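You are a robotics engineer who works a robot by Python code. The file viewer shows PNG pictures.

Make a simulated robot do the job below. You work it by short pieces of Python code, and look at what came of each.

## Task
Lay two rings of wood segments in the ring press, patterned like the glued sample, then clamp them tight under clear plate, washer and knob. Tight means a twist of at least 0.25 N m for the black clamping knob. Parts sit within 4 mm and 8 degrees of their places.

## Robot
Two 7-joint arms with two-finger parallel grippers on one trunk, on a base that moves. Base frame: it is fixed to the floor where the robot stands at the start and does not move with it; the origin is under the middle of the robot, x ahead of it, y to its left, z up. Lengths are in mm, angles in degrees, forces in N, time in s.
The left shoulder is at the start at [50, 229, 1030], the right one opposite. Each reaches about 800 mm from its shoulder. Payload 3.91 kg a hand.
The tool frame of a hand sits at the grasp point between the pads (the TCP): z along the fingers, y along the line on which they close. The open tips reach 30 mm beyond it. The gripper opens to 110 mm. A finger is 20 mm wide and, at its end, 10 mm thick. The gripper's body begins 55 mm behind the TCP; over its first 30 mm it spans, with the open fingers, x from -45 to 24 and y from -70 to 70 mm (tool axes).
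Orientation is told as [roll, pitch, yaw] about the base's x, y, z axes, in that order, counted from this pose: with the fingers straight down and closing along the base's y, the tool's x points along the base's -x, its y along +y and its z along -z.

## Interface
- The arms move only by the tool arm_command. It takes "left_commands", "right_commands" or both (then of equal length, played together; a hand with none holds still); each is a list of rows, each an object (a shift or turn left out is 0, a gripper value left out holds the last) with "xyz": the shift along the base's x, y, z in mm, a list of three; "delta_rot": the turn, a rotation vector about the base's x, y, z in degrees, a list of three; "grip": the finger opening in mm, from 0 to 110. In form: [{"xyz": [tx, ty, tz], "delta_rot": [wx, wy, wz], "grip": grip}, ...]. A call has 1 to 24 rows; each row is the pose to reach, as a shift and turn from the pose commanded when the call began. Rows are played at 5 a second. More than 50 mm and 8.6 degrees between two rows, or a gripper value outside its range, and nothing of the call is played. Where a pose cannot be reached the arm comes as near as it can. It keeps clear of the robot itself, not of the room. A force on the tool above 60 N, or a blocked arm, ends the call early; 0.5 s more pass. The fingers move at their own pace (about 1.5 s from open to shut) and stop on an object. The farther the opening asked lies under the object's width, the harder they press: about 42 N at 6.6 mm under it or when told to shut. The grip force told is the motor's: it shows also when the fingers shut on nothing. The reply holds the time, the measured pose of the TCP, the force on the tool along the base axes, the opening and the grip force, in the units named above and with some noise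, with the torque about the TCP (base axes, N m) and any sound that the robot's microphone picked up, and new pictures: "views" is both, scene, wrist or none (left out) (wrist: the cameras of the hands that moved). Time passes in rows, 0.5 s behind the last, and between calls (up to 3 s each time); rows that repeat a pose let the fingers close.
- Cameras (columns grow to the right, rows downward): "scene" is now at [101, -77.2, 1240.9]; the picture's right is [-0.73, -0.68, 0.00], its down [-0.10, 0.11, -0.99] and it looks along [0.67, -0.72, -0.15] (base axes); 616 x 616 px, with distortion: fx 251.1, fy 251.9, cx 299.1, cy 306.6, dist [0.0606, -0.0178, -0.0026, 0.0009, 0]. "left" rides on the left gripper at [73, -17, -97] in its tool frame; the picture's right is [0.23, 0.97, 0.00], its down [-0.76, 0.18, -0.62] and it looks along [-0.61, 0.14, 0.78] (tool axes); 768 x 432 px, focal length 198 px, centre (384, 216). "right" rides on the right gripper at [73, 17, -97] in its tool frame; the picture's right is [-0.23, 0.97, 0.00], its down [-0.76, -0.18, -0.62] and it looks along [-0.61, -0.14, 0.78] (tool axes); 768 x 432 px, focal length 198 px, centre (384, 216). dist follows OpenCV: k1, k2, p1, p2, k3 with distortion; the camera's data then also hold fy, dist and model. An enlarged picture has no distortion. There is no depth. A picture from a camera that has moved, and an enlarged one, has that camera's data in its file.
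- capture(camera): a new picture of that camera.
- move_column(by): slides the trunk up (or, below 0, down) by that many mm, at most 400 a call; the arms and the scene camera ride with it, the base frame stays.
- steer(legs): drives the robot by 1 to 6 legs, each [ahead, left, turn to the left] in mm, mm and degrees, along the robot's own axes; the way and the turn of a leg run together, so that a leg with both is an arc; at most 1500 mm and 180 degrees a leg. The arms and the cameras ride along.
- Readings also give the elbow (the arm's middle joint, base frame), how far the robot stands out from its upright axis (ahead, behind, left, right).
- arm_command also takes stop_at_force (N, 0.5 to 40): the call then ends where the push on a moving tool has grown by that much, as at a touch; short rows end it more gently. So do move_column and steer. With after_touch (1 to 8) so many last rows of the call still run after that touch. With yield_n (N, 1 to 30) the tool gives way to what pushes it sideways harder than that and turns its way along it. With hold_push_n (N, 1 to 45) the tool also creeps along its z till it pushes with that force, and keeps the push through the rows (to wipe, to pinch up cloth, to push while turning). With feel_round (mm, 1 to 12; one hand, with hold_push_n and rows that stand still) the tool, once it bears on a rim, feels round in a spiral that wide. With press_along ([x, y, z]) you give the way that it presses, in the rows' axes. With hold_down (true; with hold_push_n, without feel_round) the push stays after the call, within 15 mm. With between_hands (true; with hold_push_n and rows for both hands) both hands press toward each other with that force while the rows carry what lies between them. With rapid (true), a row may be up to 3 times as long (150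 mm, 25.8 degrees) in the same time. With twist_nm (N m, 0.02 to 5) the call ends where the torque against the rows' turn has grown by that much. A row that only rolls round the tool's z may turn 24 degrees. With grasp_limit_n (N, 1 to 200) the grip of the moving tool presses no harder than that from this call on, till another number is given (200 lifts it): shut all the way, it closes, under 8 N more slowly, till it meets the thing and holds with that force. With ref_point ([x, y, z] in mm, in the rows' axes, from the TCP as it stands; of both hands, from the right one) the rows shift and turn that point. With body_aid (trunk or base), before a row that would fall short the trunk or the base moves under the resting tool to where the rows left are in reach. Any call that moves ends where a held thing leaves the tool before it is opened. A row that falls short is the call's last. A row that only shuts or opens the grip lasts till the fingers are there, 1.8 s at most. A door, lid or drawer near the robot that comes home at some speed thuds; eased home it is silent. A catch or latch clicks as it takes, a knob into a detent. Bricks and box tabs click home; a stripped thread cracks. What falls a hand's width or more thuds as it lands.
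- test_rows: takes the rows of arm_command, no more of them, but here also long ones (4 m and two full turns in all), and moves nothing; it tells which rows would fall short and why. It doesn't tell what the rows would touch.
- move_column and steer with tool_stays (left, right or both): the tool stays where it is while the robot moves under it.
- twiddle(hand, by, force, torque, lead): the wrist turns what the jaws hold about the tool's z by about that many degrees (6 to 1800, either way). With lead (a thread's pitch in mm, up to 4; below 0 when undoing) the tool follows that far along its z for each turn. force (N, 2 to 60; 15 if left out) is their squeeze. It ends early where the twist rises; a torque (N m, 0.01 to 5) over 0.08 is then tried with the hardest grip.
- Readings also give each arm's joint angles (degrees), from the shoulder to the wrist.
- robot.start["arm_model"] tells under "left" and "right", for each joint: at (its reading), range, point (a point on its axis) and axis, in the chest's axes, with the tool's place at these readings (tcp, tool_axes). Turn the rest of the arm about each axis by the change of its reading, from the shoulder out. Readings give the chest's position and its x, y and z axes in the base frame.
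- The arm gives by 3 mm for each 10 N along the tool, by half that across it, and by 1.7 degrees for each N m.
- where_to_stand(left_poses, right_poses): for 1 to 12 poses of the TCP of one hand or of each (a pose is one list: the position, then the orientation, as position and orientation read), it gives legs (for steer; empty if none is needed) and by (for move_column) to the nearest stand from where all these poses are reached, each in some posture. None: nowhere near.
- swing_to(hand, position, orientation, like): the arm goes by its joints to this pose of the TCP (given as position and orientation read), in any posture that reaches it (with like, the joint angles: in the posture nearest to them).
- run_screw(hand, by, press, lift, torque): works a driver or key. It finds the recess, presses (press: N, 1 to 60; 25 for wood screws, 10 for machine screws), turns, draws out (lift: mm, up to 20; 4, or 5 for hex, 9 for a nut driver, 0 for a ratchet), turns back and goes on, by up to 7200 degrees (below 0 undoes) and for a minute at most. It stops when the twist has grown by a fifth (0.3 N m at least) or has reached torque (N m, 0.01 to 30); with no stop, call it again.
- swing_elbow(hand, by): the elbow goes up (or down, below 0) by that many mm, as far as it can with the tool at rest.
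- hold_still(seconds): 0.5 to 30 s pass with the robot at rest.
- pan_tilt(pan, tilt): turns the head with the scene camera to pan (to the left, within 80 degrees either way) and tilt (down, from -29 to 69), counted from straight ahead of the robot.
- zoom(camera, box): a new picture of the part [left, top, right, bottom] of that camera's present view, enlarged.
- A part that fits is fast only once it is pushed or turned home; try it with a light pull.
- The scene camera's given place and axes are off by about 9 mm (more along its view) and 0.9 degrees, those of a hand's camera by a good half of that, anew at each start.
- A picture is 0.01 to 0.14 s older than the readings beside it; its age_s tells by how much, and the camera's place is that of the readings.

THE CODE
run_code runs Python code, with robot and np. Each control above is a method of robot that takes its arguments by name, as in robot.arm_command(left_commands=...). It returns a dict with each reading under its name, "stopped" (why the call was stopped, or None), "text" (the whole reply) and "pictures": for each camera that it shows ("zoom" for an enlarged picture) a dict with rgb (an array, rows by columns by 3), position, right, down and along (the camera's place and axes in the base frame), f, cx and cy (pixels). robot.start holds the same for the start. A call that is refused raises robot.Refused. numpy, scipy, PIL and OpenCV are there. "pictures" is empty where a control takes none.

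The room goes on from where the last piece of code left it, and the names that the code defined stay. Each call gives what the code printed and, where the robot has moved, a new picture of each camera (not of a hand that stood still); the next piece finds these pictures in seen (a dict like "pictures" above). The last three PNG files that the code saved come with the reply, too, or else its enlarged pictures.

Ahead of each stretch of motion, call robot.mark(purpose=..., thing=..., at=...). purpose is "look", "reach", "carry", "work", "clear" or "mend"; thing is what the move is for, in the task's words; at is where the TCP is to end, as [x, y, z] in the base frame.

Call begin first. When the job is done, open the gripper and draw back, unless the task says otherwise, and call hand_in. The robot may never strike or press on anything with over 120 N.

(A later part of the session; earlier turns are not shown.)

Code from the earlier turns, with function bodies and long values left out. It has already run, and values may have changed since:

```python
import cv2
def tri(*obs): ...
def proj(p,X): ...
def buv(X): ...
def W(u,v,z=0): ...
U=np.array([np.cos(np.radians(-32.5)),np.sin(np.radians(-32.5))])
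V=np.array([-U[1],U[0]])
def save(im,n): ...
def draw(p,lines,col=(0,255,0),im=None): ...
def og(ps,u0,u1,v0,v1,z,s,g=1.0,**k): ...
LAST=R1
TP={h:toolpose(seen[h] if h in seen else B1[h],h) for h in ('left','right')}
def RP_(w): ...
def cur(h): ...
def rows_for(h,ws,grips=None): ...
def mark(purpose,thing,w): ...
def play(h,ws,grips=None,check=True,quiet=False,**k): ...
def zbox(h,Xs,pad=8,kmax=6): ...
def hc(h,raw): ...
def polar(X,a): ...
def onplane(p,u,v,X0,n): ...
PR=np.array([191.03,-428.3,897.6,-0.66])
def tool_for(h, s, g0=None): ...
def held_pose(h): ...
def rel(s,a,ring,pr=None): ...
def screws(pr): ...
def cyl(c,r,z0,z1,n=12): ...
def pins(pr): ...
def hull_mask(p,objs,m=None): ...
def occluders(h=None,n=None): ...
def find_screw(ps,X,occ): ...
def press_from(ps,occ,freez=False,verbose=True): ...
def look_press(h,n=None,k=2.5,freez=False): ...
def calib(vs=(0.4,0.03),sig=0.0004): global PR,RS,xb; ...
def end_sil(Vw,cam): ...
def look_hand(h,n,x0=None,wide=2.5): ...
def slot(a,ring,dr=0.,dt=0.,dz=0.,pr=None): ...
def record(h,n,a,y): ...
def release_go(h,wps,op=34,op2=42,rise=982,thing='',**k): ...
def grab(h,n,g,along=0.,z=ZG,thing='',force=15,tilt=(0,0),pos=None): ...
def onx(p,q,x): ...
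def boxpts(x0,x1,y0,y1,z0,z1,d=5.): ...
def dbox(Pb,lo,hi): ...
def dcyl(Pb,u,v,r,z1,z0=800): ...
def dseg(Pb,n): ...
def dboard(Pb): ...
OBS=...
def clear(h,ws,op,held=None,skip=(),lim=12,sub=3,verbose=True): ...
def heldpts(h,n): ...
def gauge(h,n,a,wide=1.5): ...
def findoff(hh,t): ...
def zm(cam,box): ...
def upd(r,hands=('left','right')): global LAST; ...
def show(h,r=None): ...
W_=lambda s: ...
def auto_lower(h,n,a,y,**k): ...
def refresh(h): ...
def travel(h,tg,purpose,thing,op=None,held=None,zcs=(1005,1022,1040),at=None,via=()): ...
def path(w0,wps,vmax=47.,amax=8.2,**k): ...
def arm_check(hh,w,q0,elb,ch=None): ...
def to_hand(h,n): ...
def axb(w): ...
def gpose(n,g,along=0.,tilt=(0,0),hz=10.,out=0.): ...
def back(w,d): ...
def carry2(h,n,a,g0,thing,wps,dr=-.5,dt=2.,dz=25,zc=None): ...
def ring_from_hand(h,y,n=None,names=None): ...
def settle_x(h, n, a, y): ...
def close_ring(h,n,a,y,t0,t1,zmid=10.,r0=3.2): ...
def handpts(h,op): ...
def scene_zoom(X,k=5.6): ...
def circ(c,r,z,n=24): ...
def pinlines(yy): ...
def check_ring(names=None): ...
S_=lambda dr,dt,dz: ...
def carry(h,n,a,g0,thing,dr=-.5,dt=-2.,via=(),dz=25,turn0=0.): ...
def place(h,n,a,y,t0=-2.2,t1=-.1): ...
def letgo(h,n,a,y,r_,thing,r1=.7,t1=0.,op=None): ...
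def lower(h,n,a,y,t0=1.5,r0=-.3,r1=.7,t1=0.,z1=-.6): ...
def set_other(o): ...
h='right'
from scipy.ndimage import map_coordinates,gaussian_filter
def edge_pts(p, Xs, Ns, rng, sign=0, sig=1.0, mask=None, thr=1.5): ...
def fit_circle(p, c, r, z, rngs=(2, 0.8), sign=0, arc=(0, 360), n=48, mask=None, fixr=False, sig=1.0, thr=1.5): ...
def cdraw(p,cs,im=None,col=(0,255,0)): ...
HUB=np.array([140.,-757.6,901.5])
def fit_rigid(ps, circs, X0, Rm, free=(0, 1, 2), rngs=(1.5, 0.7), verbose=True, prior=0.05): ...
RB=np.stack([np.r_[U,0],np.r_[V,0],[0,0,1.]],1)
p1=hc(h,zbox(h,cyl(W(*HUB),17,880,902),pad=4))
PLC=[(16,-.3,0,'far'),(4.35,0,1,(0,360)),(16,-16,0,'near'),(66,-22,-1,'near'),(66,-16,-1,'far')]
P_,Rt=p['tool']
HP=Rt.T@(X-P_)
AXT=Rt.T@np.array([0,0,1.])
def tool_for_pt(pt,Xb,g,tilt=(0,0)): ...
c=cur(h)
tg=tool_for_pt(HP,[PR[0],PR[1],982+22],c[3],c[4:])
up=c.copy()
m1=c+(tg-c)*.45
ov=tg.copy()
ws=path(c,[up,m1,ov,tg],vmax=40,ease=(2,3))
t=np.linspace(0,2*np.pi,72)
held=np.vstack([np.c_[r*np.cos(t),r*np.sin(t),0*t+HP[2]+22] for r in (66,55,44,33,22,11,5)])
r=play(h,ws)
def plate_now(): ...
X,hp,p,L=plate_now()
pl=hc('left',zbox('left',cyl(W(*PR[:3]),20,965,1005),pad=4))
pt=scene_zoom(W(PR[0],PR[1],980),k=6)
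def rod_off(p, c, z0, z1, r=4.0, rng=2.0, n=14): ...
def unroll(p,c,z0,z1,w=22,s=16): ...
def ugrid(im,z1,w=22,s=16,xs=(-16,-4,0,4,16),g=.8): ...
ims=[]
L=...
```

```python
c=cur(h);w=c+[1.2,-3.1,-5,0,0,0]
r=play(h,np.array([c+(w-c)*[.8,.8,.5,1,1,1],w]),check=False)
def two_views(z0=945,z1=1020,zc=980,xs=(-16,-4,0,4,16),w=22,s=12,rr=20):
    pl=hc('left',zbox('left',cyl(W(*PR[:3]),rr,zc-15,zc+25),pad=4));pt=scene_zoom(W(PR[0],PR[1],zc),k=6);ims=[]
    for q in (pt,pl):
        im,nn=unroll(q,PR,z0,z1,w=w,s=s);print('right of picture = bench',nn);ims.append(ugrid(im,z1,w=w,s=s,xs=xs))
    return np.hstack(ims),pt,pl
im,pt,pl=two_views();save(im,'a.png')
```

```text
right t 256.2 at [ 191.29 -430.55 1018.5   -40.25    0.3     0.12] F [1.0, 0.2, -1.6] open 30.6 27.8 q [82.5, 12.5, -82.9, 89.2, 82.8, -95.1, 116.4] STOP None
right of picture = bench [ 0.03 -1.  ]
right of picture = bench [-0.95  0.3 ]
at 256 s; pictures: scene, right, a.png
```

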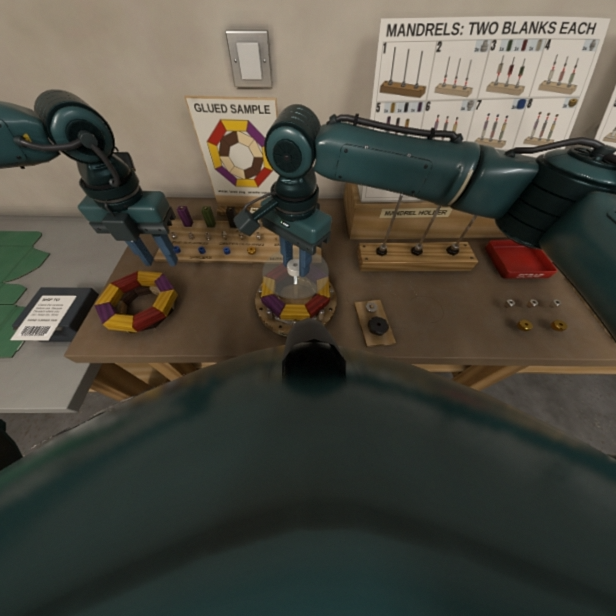

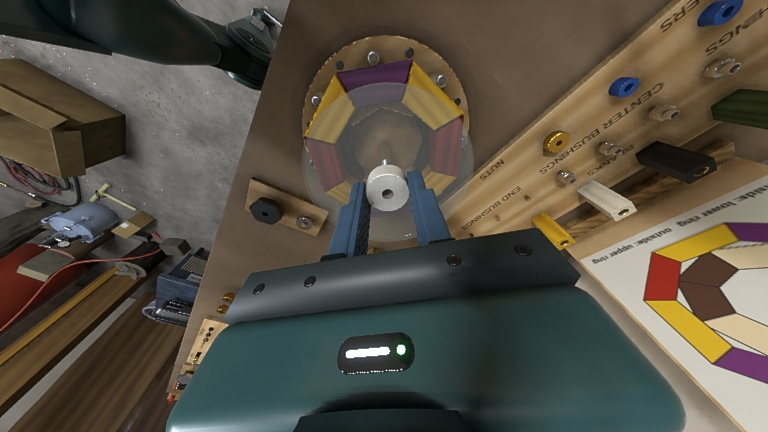

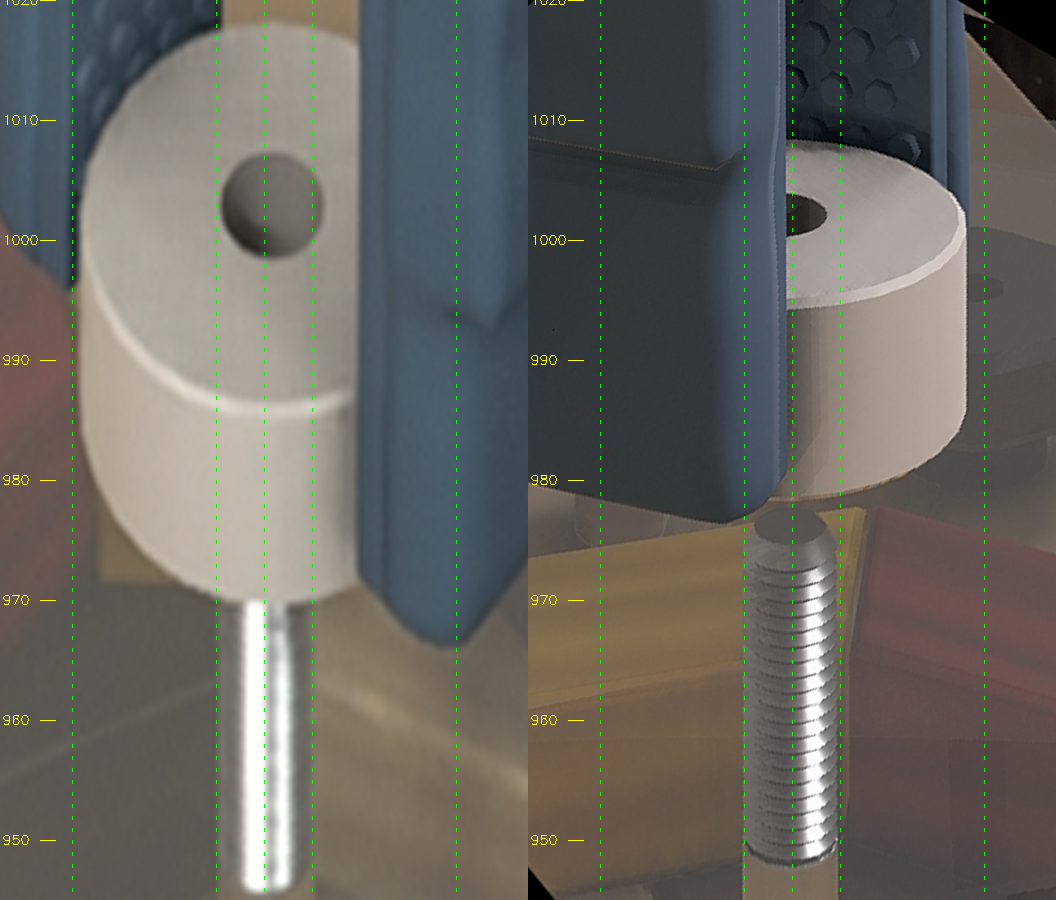

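```python
c=cur(h);d=np.array([-1.15,.5,0,0,0,0])
zs=[-1,-2.5,-5,-9,-14,-19,-24,-29,-34,-38,-41,-42.6,-43.6]
ws=np.array([c+d+[0,0,z,0,0,0] for z in zs])
r=play(h,ws,stop_at_force=10);print(r['right_torque'])
im,pt,pl=two_views(925,1000,965);save(im,'a.png')
```

```text
right t 259.1 at [ 191.58 -429.89  977.5   -40.24    0.05    0.23] F [0.9, -0.7, 5.6] open 30.6 27.5 q [78.6, 12.4, -86.1, 88.3, 79.1, -91.0, 115.9] STOP None
[-0.04, 0.11, 0.01]
right of picture = bench [ 0.03 -1.  ]
right of picture = bench [-0.96  0.3 ]
at 259 s; pictures: scene, right, a.png
```

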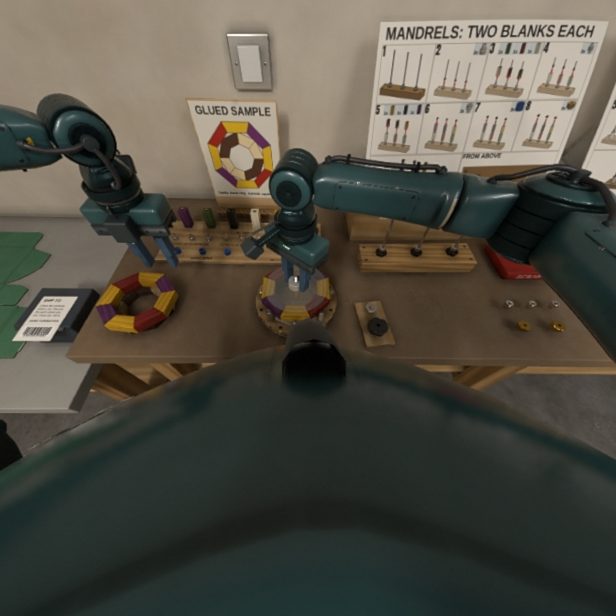

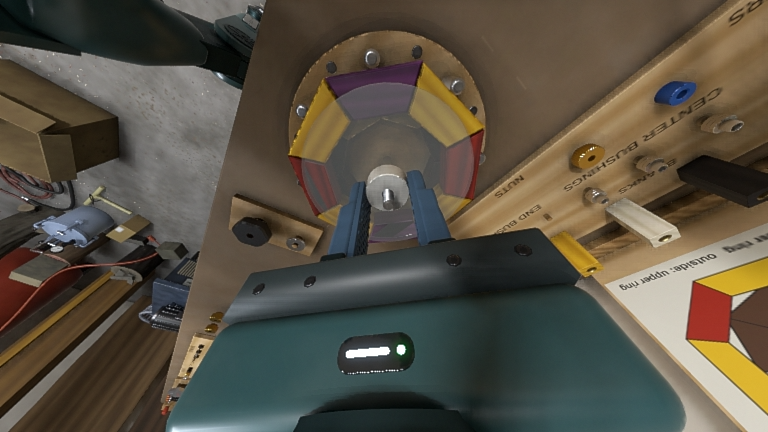

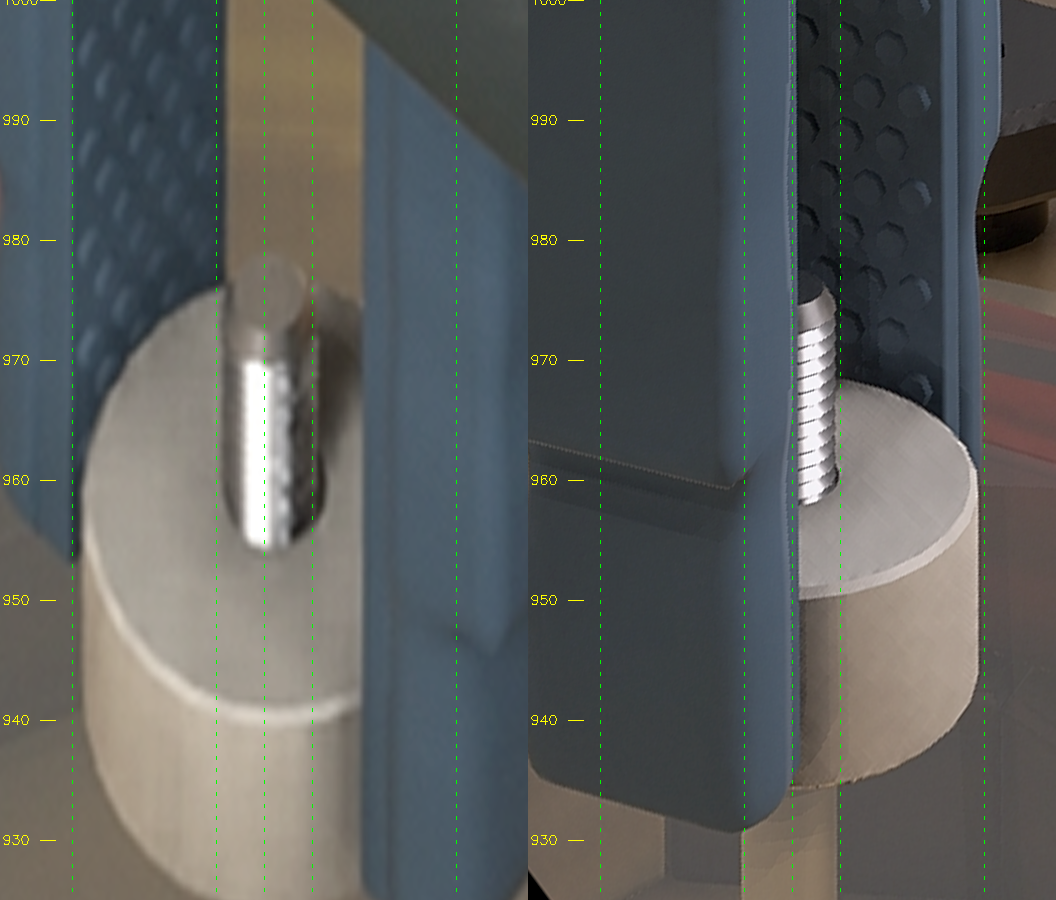

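```python
WA=np.array([163,-594,900.]);KN=np.array([112,-598,911.])
ps_s=scene_zoom(W(140,-596,900),k=6)
pw=hc('right',zbox('right',cyl(W(*WA),14,888,903),pad=4));pkn=hc('right',zbox('right',cyl(W(*KN),24,888,912),pad=4))
plw=hc('left',zbox('left',np.vstack([cyl(W(*WA),14,888,903),cyl(W(*KN),24,888,912)]),pad=4))
save(np.vstack([pw['rgb'],pkn['rgb']]),'a.png');save(plw['rgb'],'b.png');save(cv2.resize(ps_s['rgb'][170:450,220:460],None,fx=3,fy=3,interpolation=cv2.INTER_CUBIC),'c.png')
```

```text
at 259 s; pictures: a.png, b.png, c.png
```

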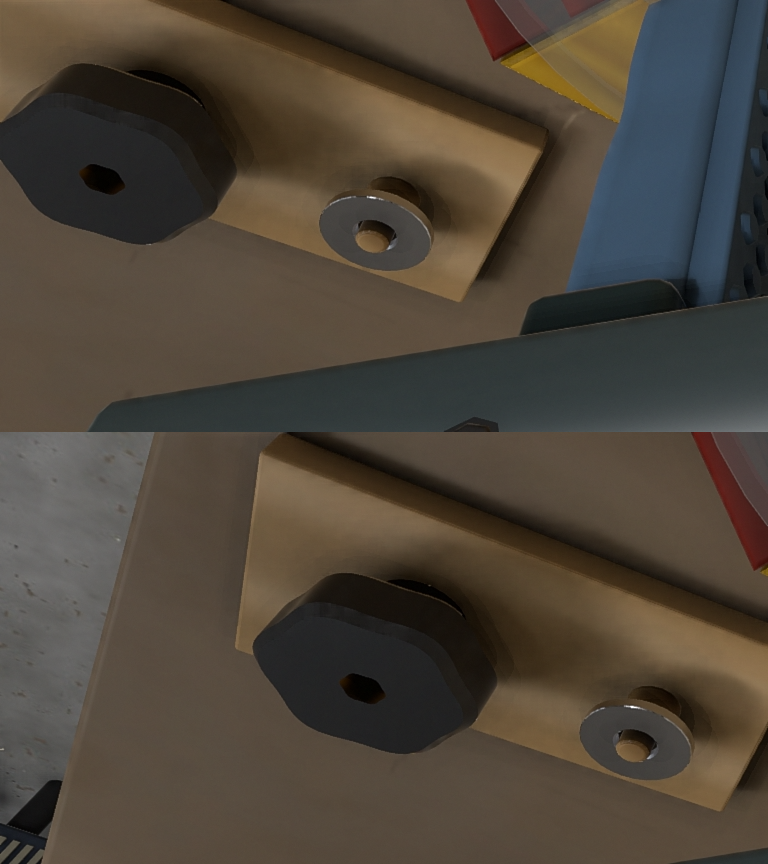

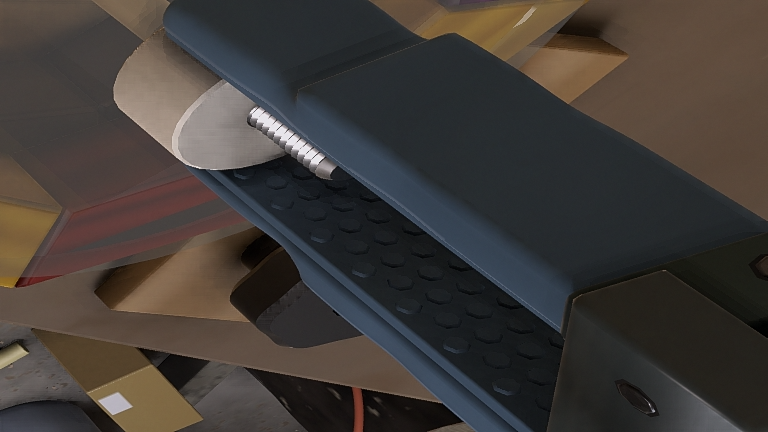

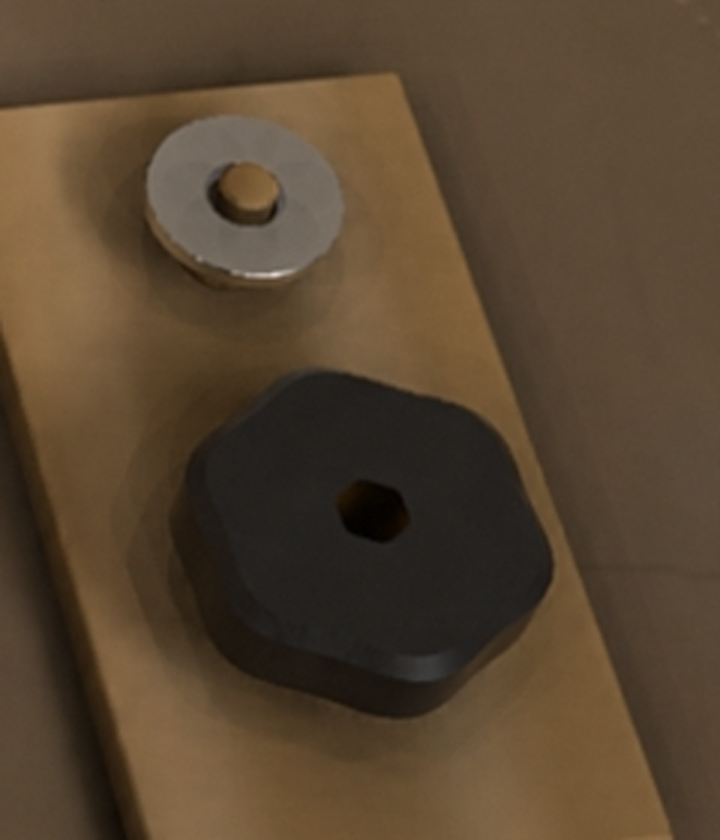

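```python
Xw_,e=tri((pw,376,233),(ps_s,220+245/3,170+194/3));print('washer',buv(Xw_),e)
Xk_,e=tri((pkn,362,688-432),(ps_s,220+373/3,170+511/3));print('knob',buv(Xk_),e)
WA=buv(Xw_);KN=buv(Xk_)
for q in (pw,ps_s):
    x,e,m,_=fit_circle(q,WA,12,WA[2],arc=(0,360),rngs=(1,.6));print(x,e,m)
A=[ugrid(unroll(q,WA,878,915,w=16,s=16)[0],915,w=16,s=16,xs=(-12,-4,0,4,12)) for q in (pw,ps_s)]
B=[ugrid(unroll(q,KN,875,935,w=26,s=11)[0],935,w=26,s=11,xs=(-20,-10,0,10,20),g=.6) for q in (pkn,ps_s)]
save(np.hstack(A),'a.png');save(np.hstack(B),'b.png')
save(np.hstack([og([q],KN[0]-26,KN[0]+26,KN[1]-26,KN[1]+26,KN[2],11,g=.6) for q in (pkn,ps_s)]),'c.png')
print(buv(pw['position']))
```

```text
washer [ 162.31 -593.77  900.61] [0.4, 0.4]
knob [ 111.06 -597.46  911.44] [0.5, 0.5]
[ 162.68 -594.66   12.03] 0.06511110937181819 39
[ 161.82 -593.55   11.84] 0.06377928944861111 41
[ 142.12 -368.19 1082.88]
at 259 s; pictures: a.png, b.png, c.png
```

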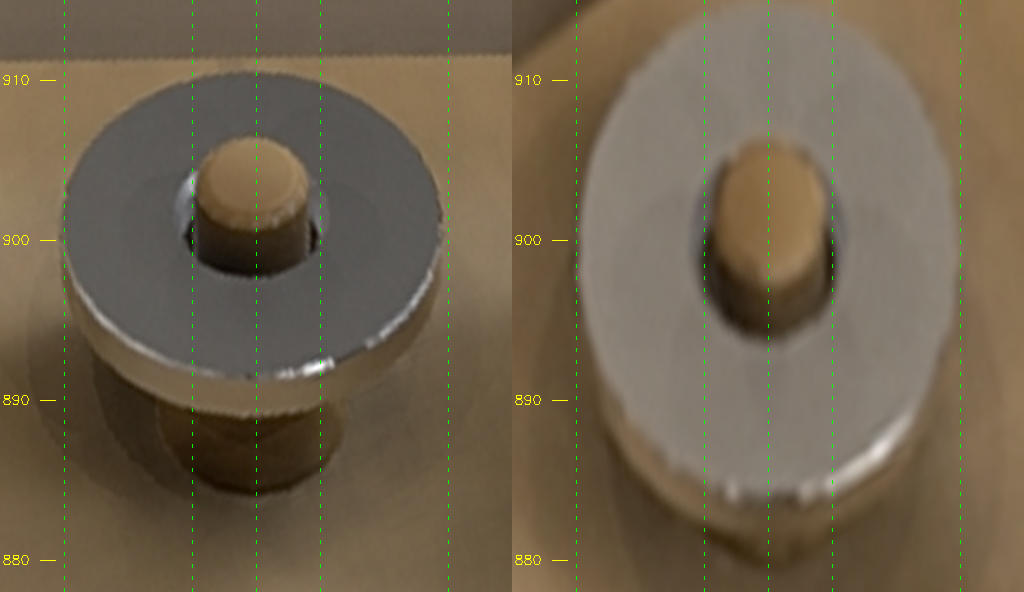

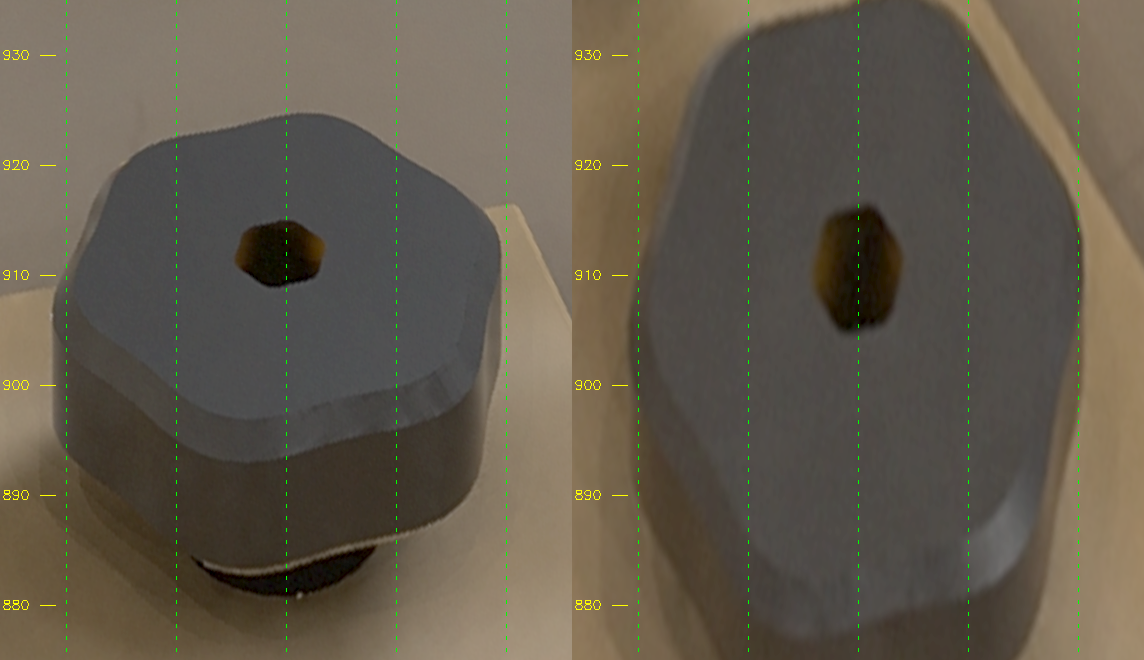

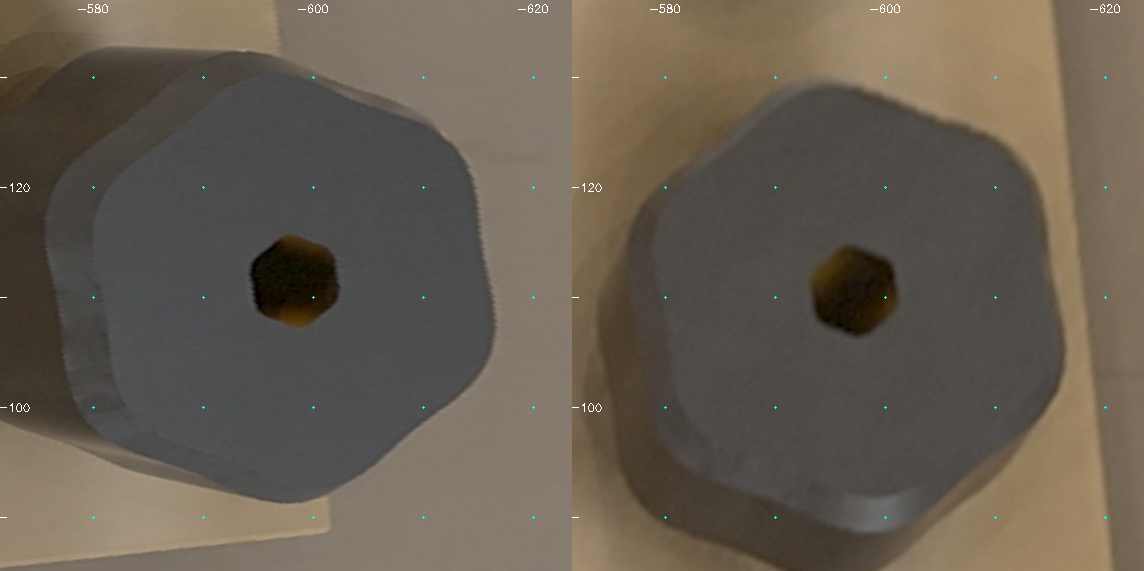

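```python
c=cur(h);mark('clear','clear plate',c+[0,0,45,0,0,0])
r=play(h,np.array([c+[0,0,.8,0,0,0],c+[0,0,3,0,0,0]]),[42,42],check=False)
c=cur(h);tg=np.array([WA[0],WA[1],948,-33,0,0]);up=c.copy();up[2]=1022;ov=tg.copy();ov[2]=1012
ws=path(c,[up,ov,tg],blend=20);print(len(ws));clear(h,ws[1:],42,lim=20)
print(robot.test_rows(right_commands=rows_for(h,ws))['text'][:300])
mark('reach','washer',np.r_[WA[:2],925.5]);r=play(h,ws,[None]*4+[35]*(len(ws)-4))
pw2=hc(h,zbox(h,cyl(W(*WA),14,888,903),pad=4));ps_w=scene_zoom(W(*WA),k=6)
WC=[(11.9,0,0,'far'),(12,-2.2,0,'near')]
x,e,m,_=fit_circle(pw2,WA,12,WA[2],rngs=(1.5,.6),mask=pw2['mask']);print(x,e,m)
save(cdraw(pw2,[(x,12,WA[2]),(x,4.3,WA[2])]),'a.png');save(ps_w['rgb'],'b.png')
im2,p2=check_ring([]);save(p2['rgb'],'c.png')
```

```text
right t 260.4 at [ 191.55 -430.03  977.3   -40.25    0.03    0.23] F [-0.2, 0.3, 0.6] open 41.5 0.0 q [78.6, 12.4, -86.1, 88.3, 79.1, -91.0, 115.9] STOP None
8
clearance {'rod': 13.8, 'knob': 9.9, 'washer': 17.4}
every row is in reach
right t 262.4 at [ 164.19 -594.6   947.6   -33.02   -0.01   -0.14] F [-0.9, -0.7, -0.3] open 34.5 0.1 q [73.0, 42.5, -85.6, 109.8, 75.7, -87.4, 100.3] STOP None
[ 163.09 -593.55   11.89] 0.03603668554356698 48
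P2 -45 [ 1.1  -0.25  0.    0.22] 0.11 45
Y3 -90 [ 0.25  0.4   0.   -0.2 ] 0.1 52
R2 -135 [ 0.27 -1.09  0.    0.23] 0.07 37
Y4 180 [ 0.99 -0.39  0.   -0.13] 0.09 44
P1 135 [ 0.98  0.52  0.   -0.19] 0.06 42
Y1 90 [ 0.48 -0.76  0.    0.43] 0.08 47
Y2 0 [ 1.94 -0.94  0.   -0.58] 0.24 39
R1 45 [ 0.79 -0.23  0.    0.52] 0.07 40
at 262 s; pictures: scene, right, a.png, b.png, c.png
```

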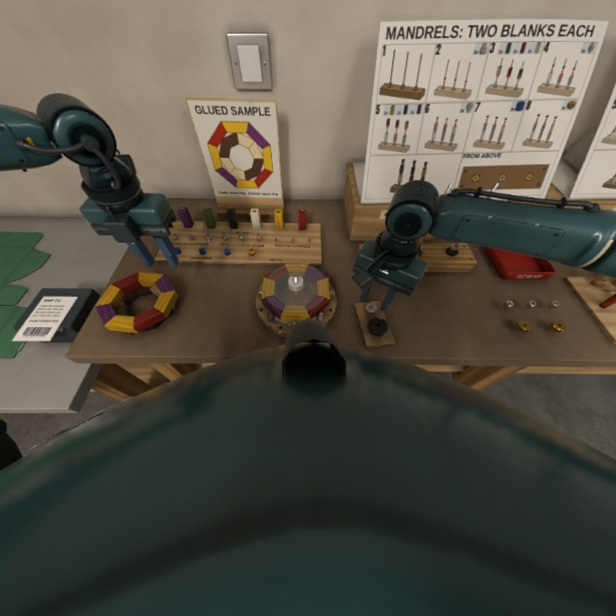

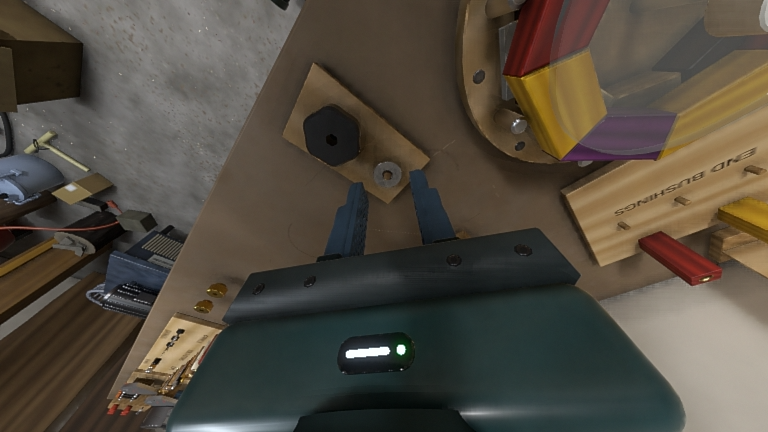

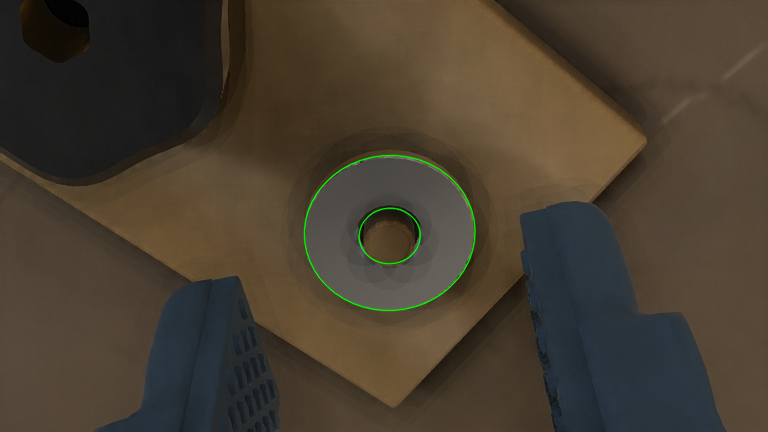

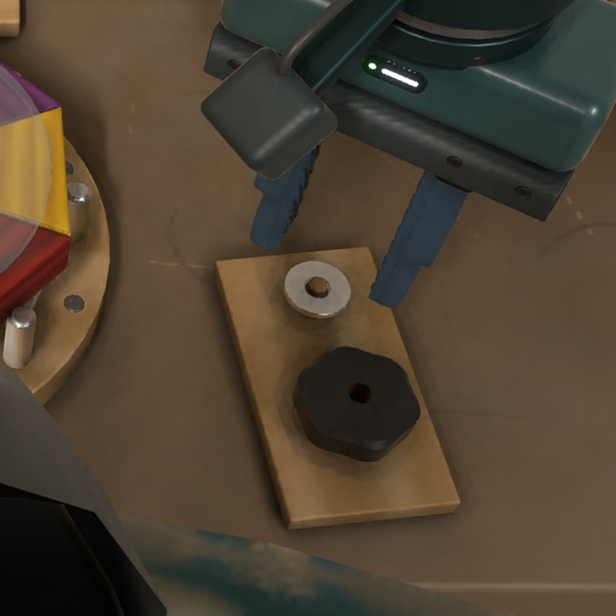

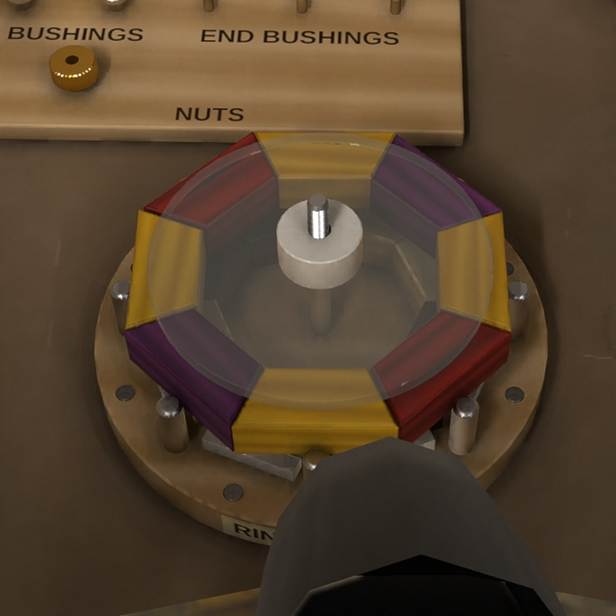

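```python
WA=np.array([163.3,-593.7,899.9])
w=np.array([WA[0],WA[1],924.9,-33,0,0])
r=grab(h,'R1',None,pos=w,thing='washer',force=15)
def washer_now(X0,free=(0,1,2)):
    p=hc(h,zbox(h,cyl(X0,14,X0[2]-4,X0[2]+2),pad=4))
    X,x,L=fit_rigid([p],[(11.9,0,0,'far'),(12,-2,0,'near'),(4.3,-1,0,'far')],X0,RB,free=free,rngs=(1.2,.6),prior=.5);hp=p['tool'][1].T@(X-p['tool'][0]);print('washer',buv(X),'in hand',hp);return X,hp,p,L
X,WP,p,L=washer_now(W(*WA),(0,1));save(draw(p,L),'a.png');save(p['rgb'],'b.png')
ps_w=scene_zoom(W(*WA),k=6);save(cv2.resize(ps_w['rgb'][180:400,200:420],None,fx=3,fy=3,interpolation=cv2.INTER_CUBIC),'c.png')
```

```text
right t 264.3 at [ 162.68 -592.6   925.5   -33.03    0.05   -0.03] F [-0.2, -0.4, 0.2] open 22.4 12.4 q [70.7, 41.9, -86.8, 108.6, 73.2, -85.3, 100.2] STOP None
fit [0.1  0.64 0.   0.   0.  ] med px 0.8 inl 38 / 77
washer [ 163.4  -593.06  899.9 ] in hand [-0.86 -0.02 25.6 ]
at 264 s; pictures: scene, right, a.png, b.png, c.png
```

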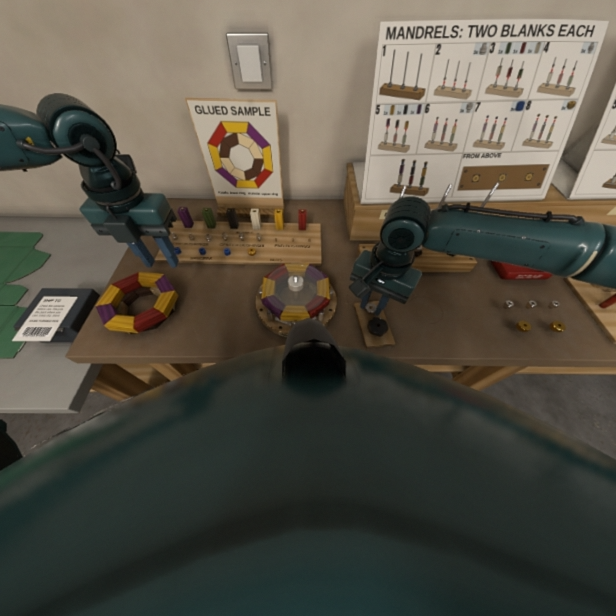

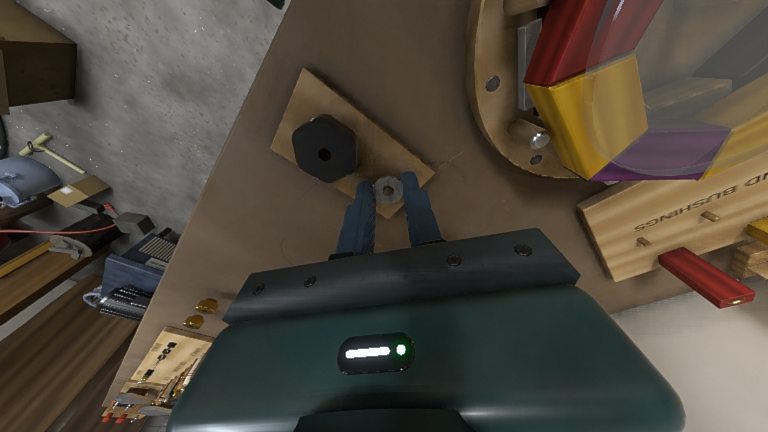

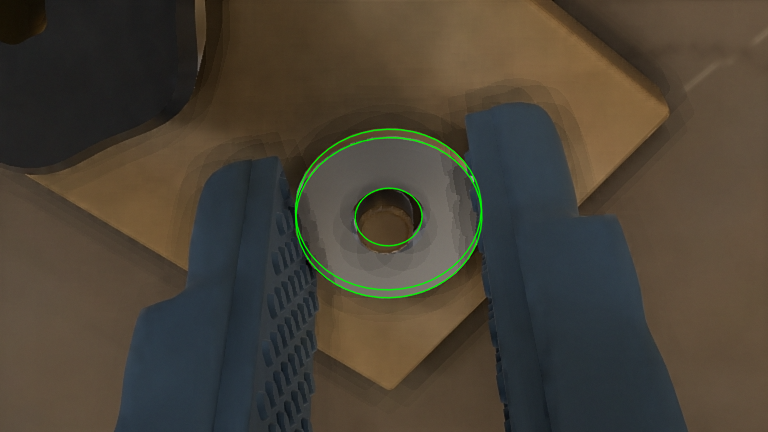

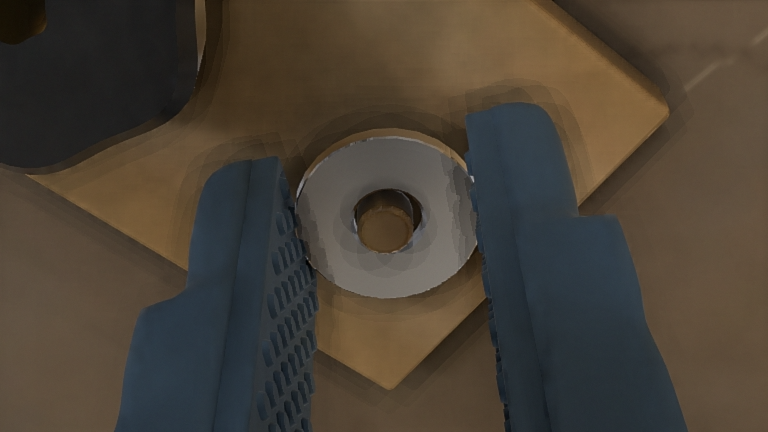

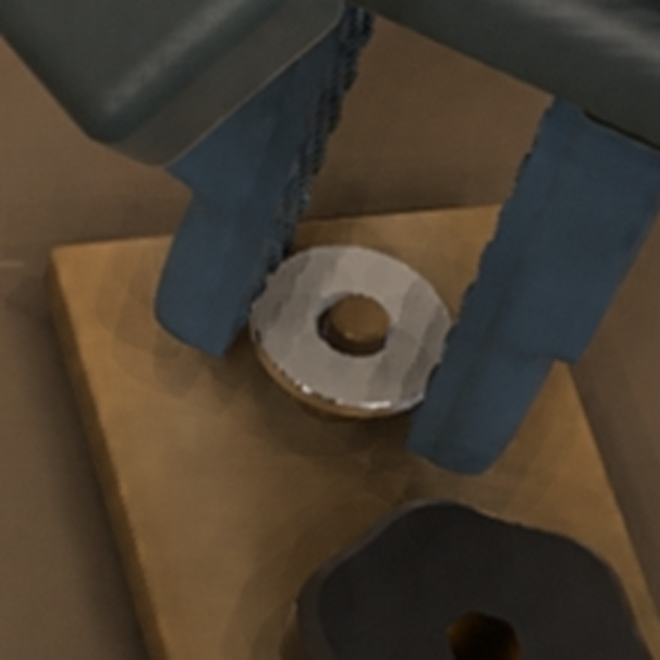

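```python
ROD=np.array([PR[0]+.5,PR[1]-1.8])
c=cur(h);tg=tool_for_pt(WP,[ROD[0],ROD[1],982.5],-42,c[4:]);up=c.copy();up[2]=965;m1=c+(tg-c)*.3;m1[2]=1018;ov=tg.copy();ov[2]=1022
ws=path(c,[up,m1,ov,tg],vmax=38,blend=18,ease=(2.2,3));print(len(ws),ws[:2]);clear(h,ws[1:],23,lim=20,skip=['washer'])
mark('carry','washer',tool_for_pt(WP,[ROD[0],ROD[1],964],-42));r=play(h,ws)
P_,Rt=TP[h];X,WP,p,L=washer_now(P_+Rt@WP,(0,1));save(draw(p,L),'b.png')
im,pt,pl=two_views(945,1000,975,xs=(-12,-4,0,4,12),w=18,s=15,rr=15);save(im,'a.png')
```

```text
9 [[ 162.68 -592.6   933.83  -33.03    0.05   -0.03]
 [ 162.92 -591.14  958.7   -33.11    0.05   -0.03]]
clearance {'rod': 6.6, 'knob': 19.1}
right t 266.6 at [ 190.55 -427.34 1008.1   -41.82    0.1     0.24] F [-0.6, -0.2, -0.3] open 22.4 12.3 q [80.3, 12.2, -83.1, 89.4, 80.7, -94.6, 118.3] STOP None
fit [-0.01  0.07  0.    0.    0.  ] med px 0.77 inl 46 / 92
washer [ 191.06 -427.82  982.5 ] in hand [-0.8   0.02 25.6 ]
right of picture = bench [ 0.03 -1.  ]
right of picture = bench [-0.96  0.3 ]
at 267 s; pictures: scene, right, b.png, a.png
```

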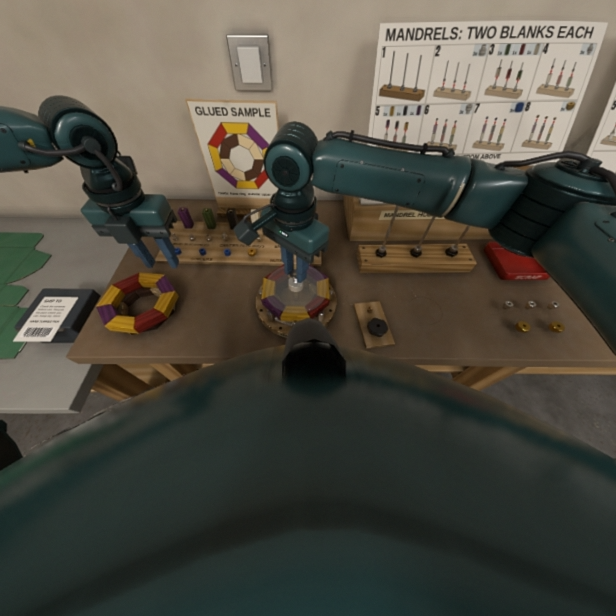

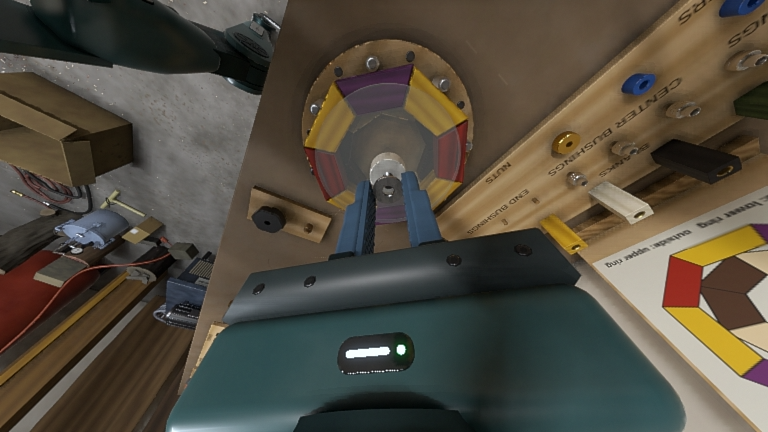

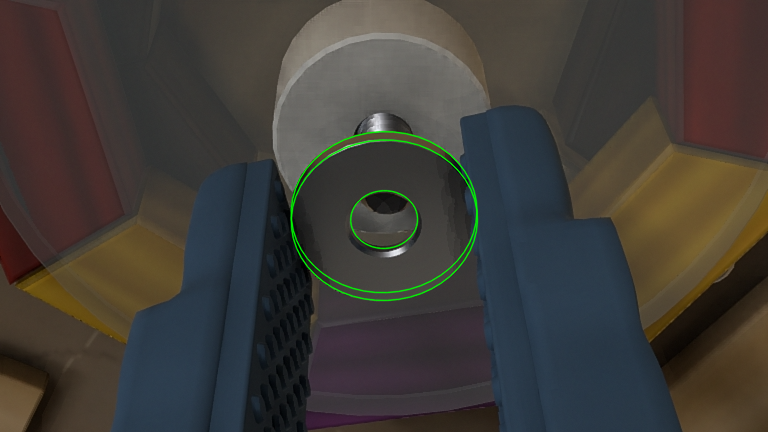

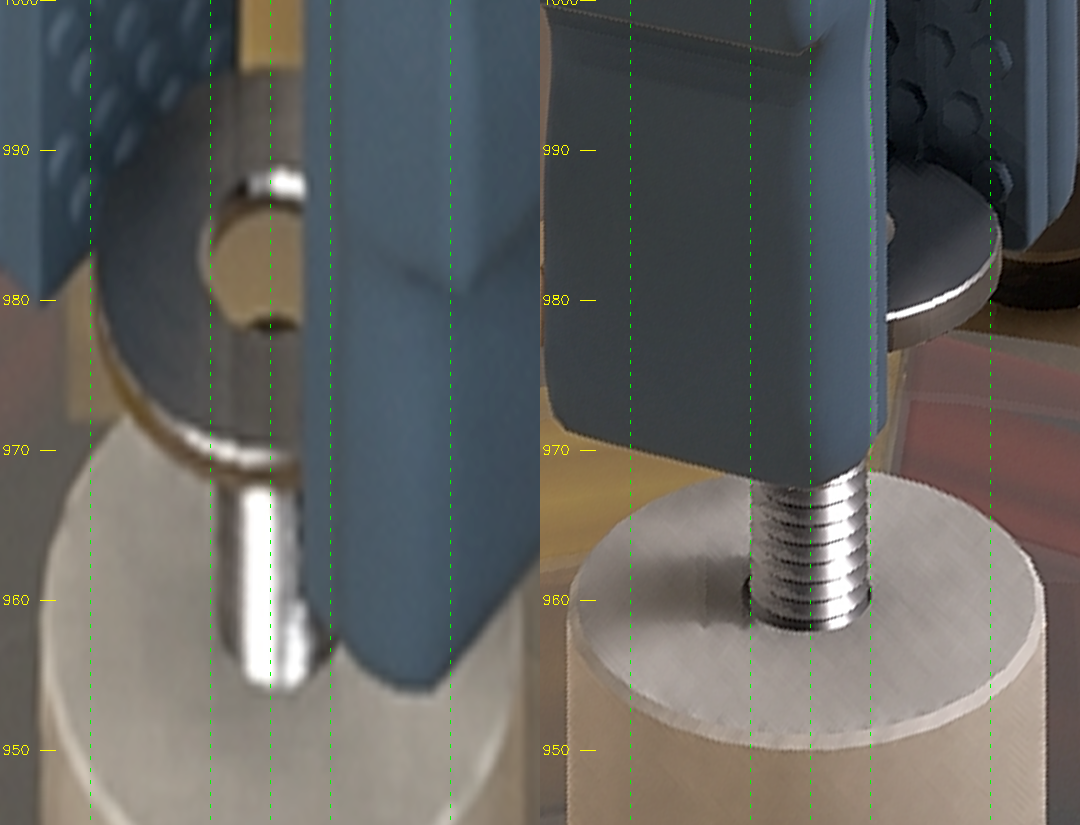

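```python
c=cur(h);d=np.array([.45,-.2,0,0,0,0])
ws=np.array([c+d+[0,0,z,0,0,0] for z in [-1.5,-3.5,-6,-9,-13,-16.5,-18.2]])
r=play(h,ws,stop_at_force=4)
im,pt,pl=two_views(945,1000,970,xs=(-12,-4,0,4,12),w=18,s=15,rr=15);save(im,'a.png')
P_,Rt=TP[h];p=hc(h,zbox(h,cyl(P_+Rt@WP,14,960,975),pad=4));save(p['rgb'],'b.png')
```

```text
right t 268.3 at [ 188.97 -427.28  989.3   -41.85    0.13    0.04] F [2.8, -0.6, 0.5] open 22.4 12.4 q [78.6, 12.4, -84.2, 89.2, 78.9, -93.0, 118.0] STOP None
right of picture = bench [ 0.03 -1.  ]
right of picture = bench [-0.95  0.3 ]
at 268 s; pictures: scene, right, a.png, b.png
```

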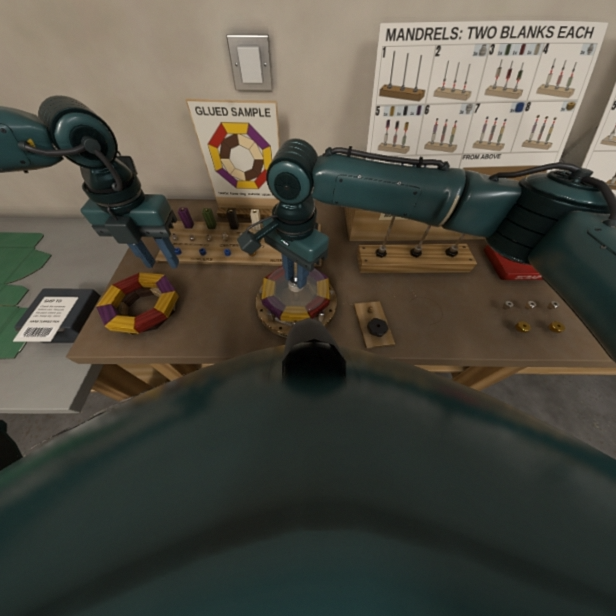

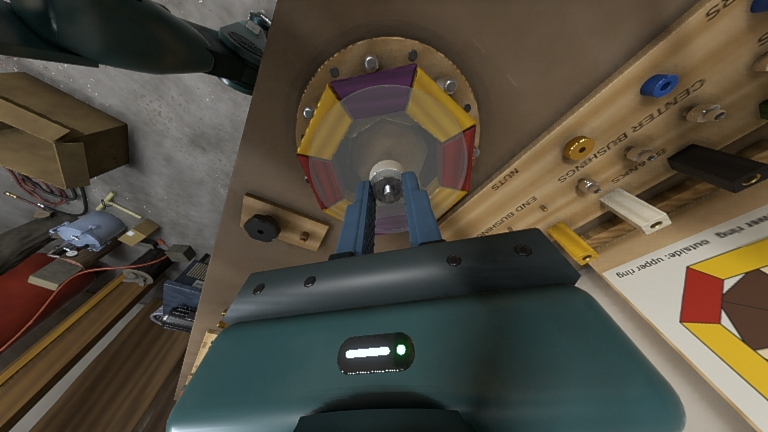

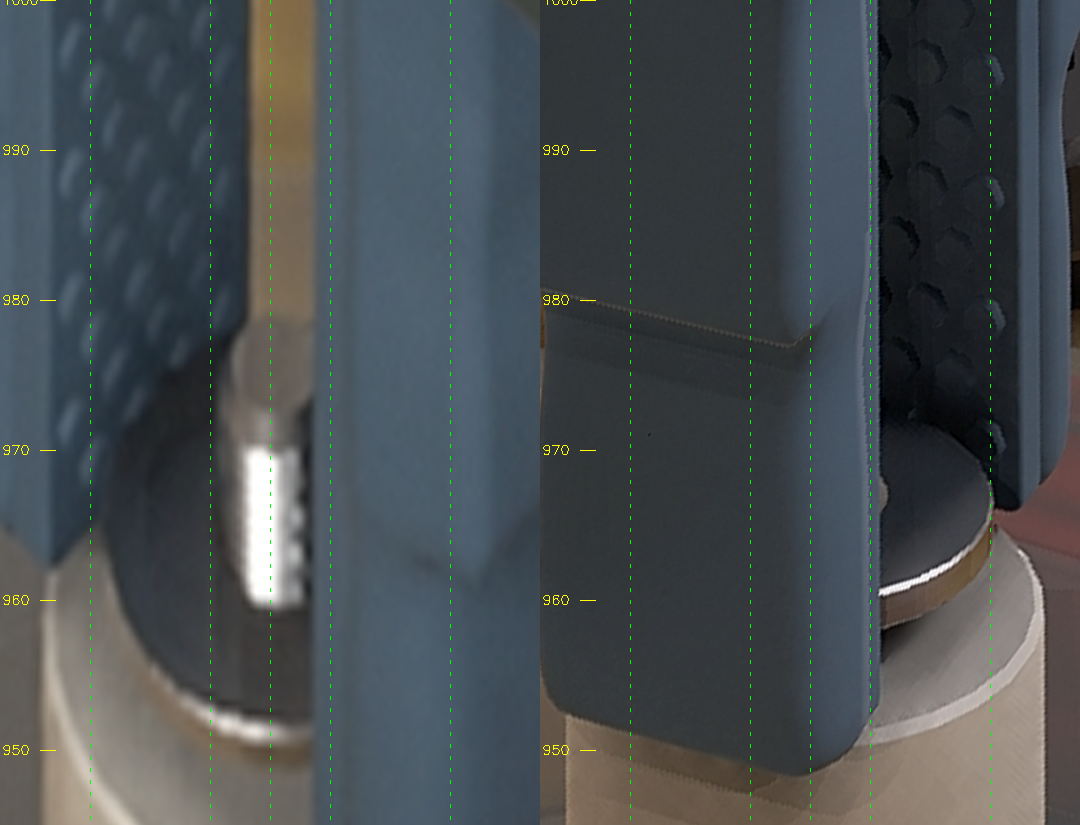

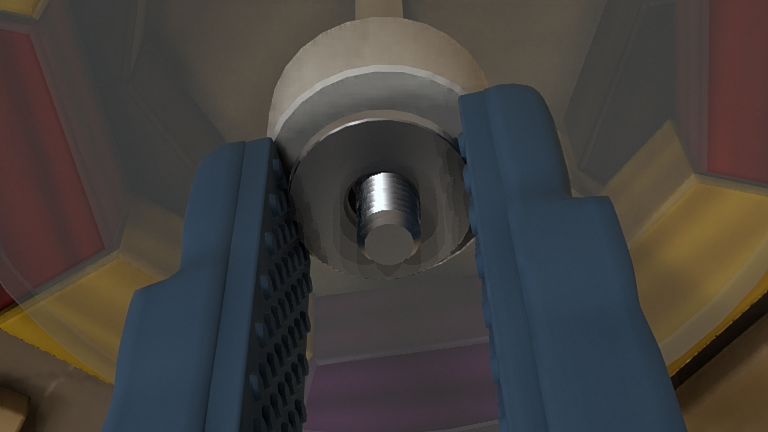

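```python
print(LAST["right joints allow a turn about the tool's z of"])
c=cur(h);mark('clear','washer',c+[0,0,30,0,0,0])
r=play(h,np.array([c+[.3,0,.2,0,0,0],c+[.3,0,2,0,0,0]]),[34,34],check=False)
im,pt,pl=two_views(945,1000,970,xs=(-12,-4,0,4,12),w=18,s=15,rr=15);save(im,'a.png')
P_,Rt=TP[h];p=hc(h,zbox(h,cyl(P_+Rt@WP,14,960,975),pad=4));save(p['rgb'],'b.png')
c=cur(h);tg=np.array([KN[0],KN[1],955,67.5,0,0]);up=c.copy();up[2]=1022;up[3]+=8;ov=tg.copy();ov[2]=1000;ov[3]-=22
ws=path(c,[up,ov,tg],blend=20);print(len(ws));clear(h,ws[1:],52,lim=20)
print(robot.test_rows(right_commands=rows_for(h,ws))['text'][:300])
```

```text
[50.0, -290.0]
right t 269.2 at [ 188.88 -429.    990.8   -41.78    0.06    0.13] F [-0.3, 0.1, -0.3] open 34.3 0.0 q [78.6, 12.5, -84.1, 89.5, 79.0, -93.1, 118.1] STOP None
right of picture = bench [ 0.03 -1.  ]
right of picture = bench [-0.96  0.3 ]
16
clearance {'rod': 10.5, 'knob': 13.3}
every row is in reach
at 269 s; pictures: scene, right, a.png, b.png
```

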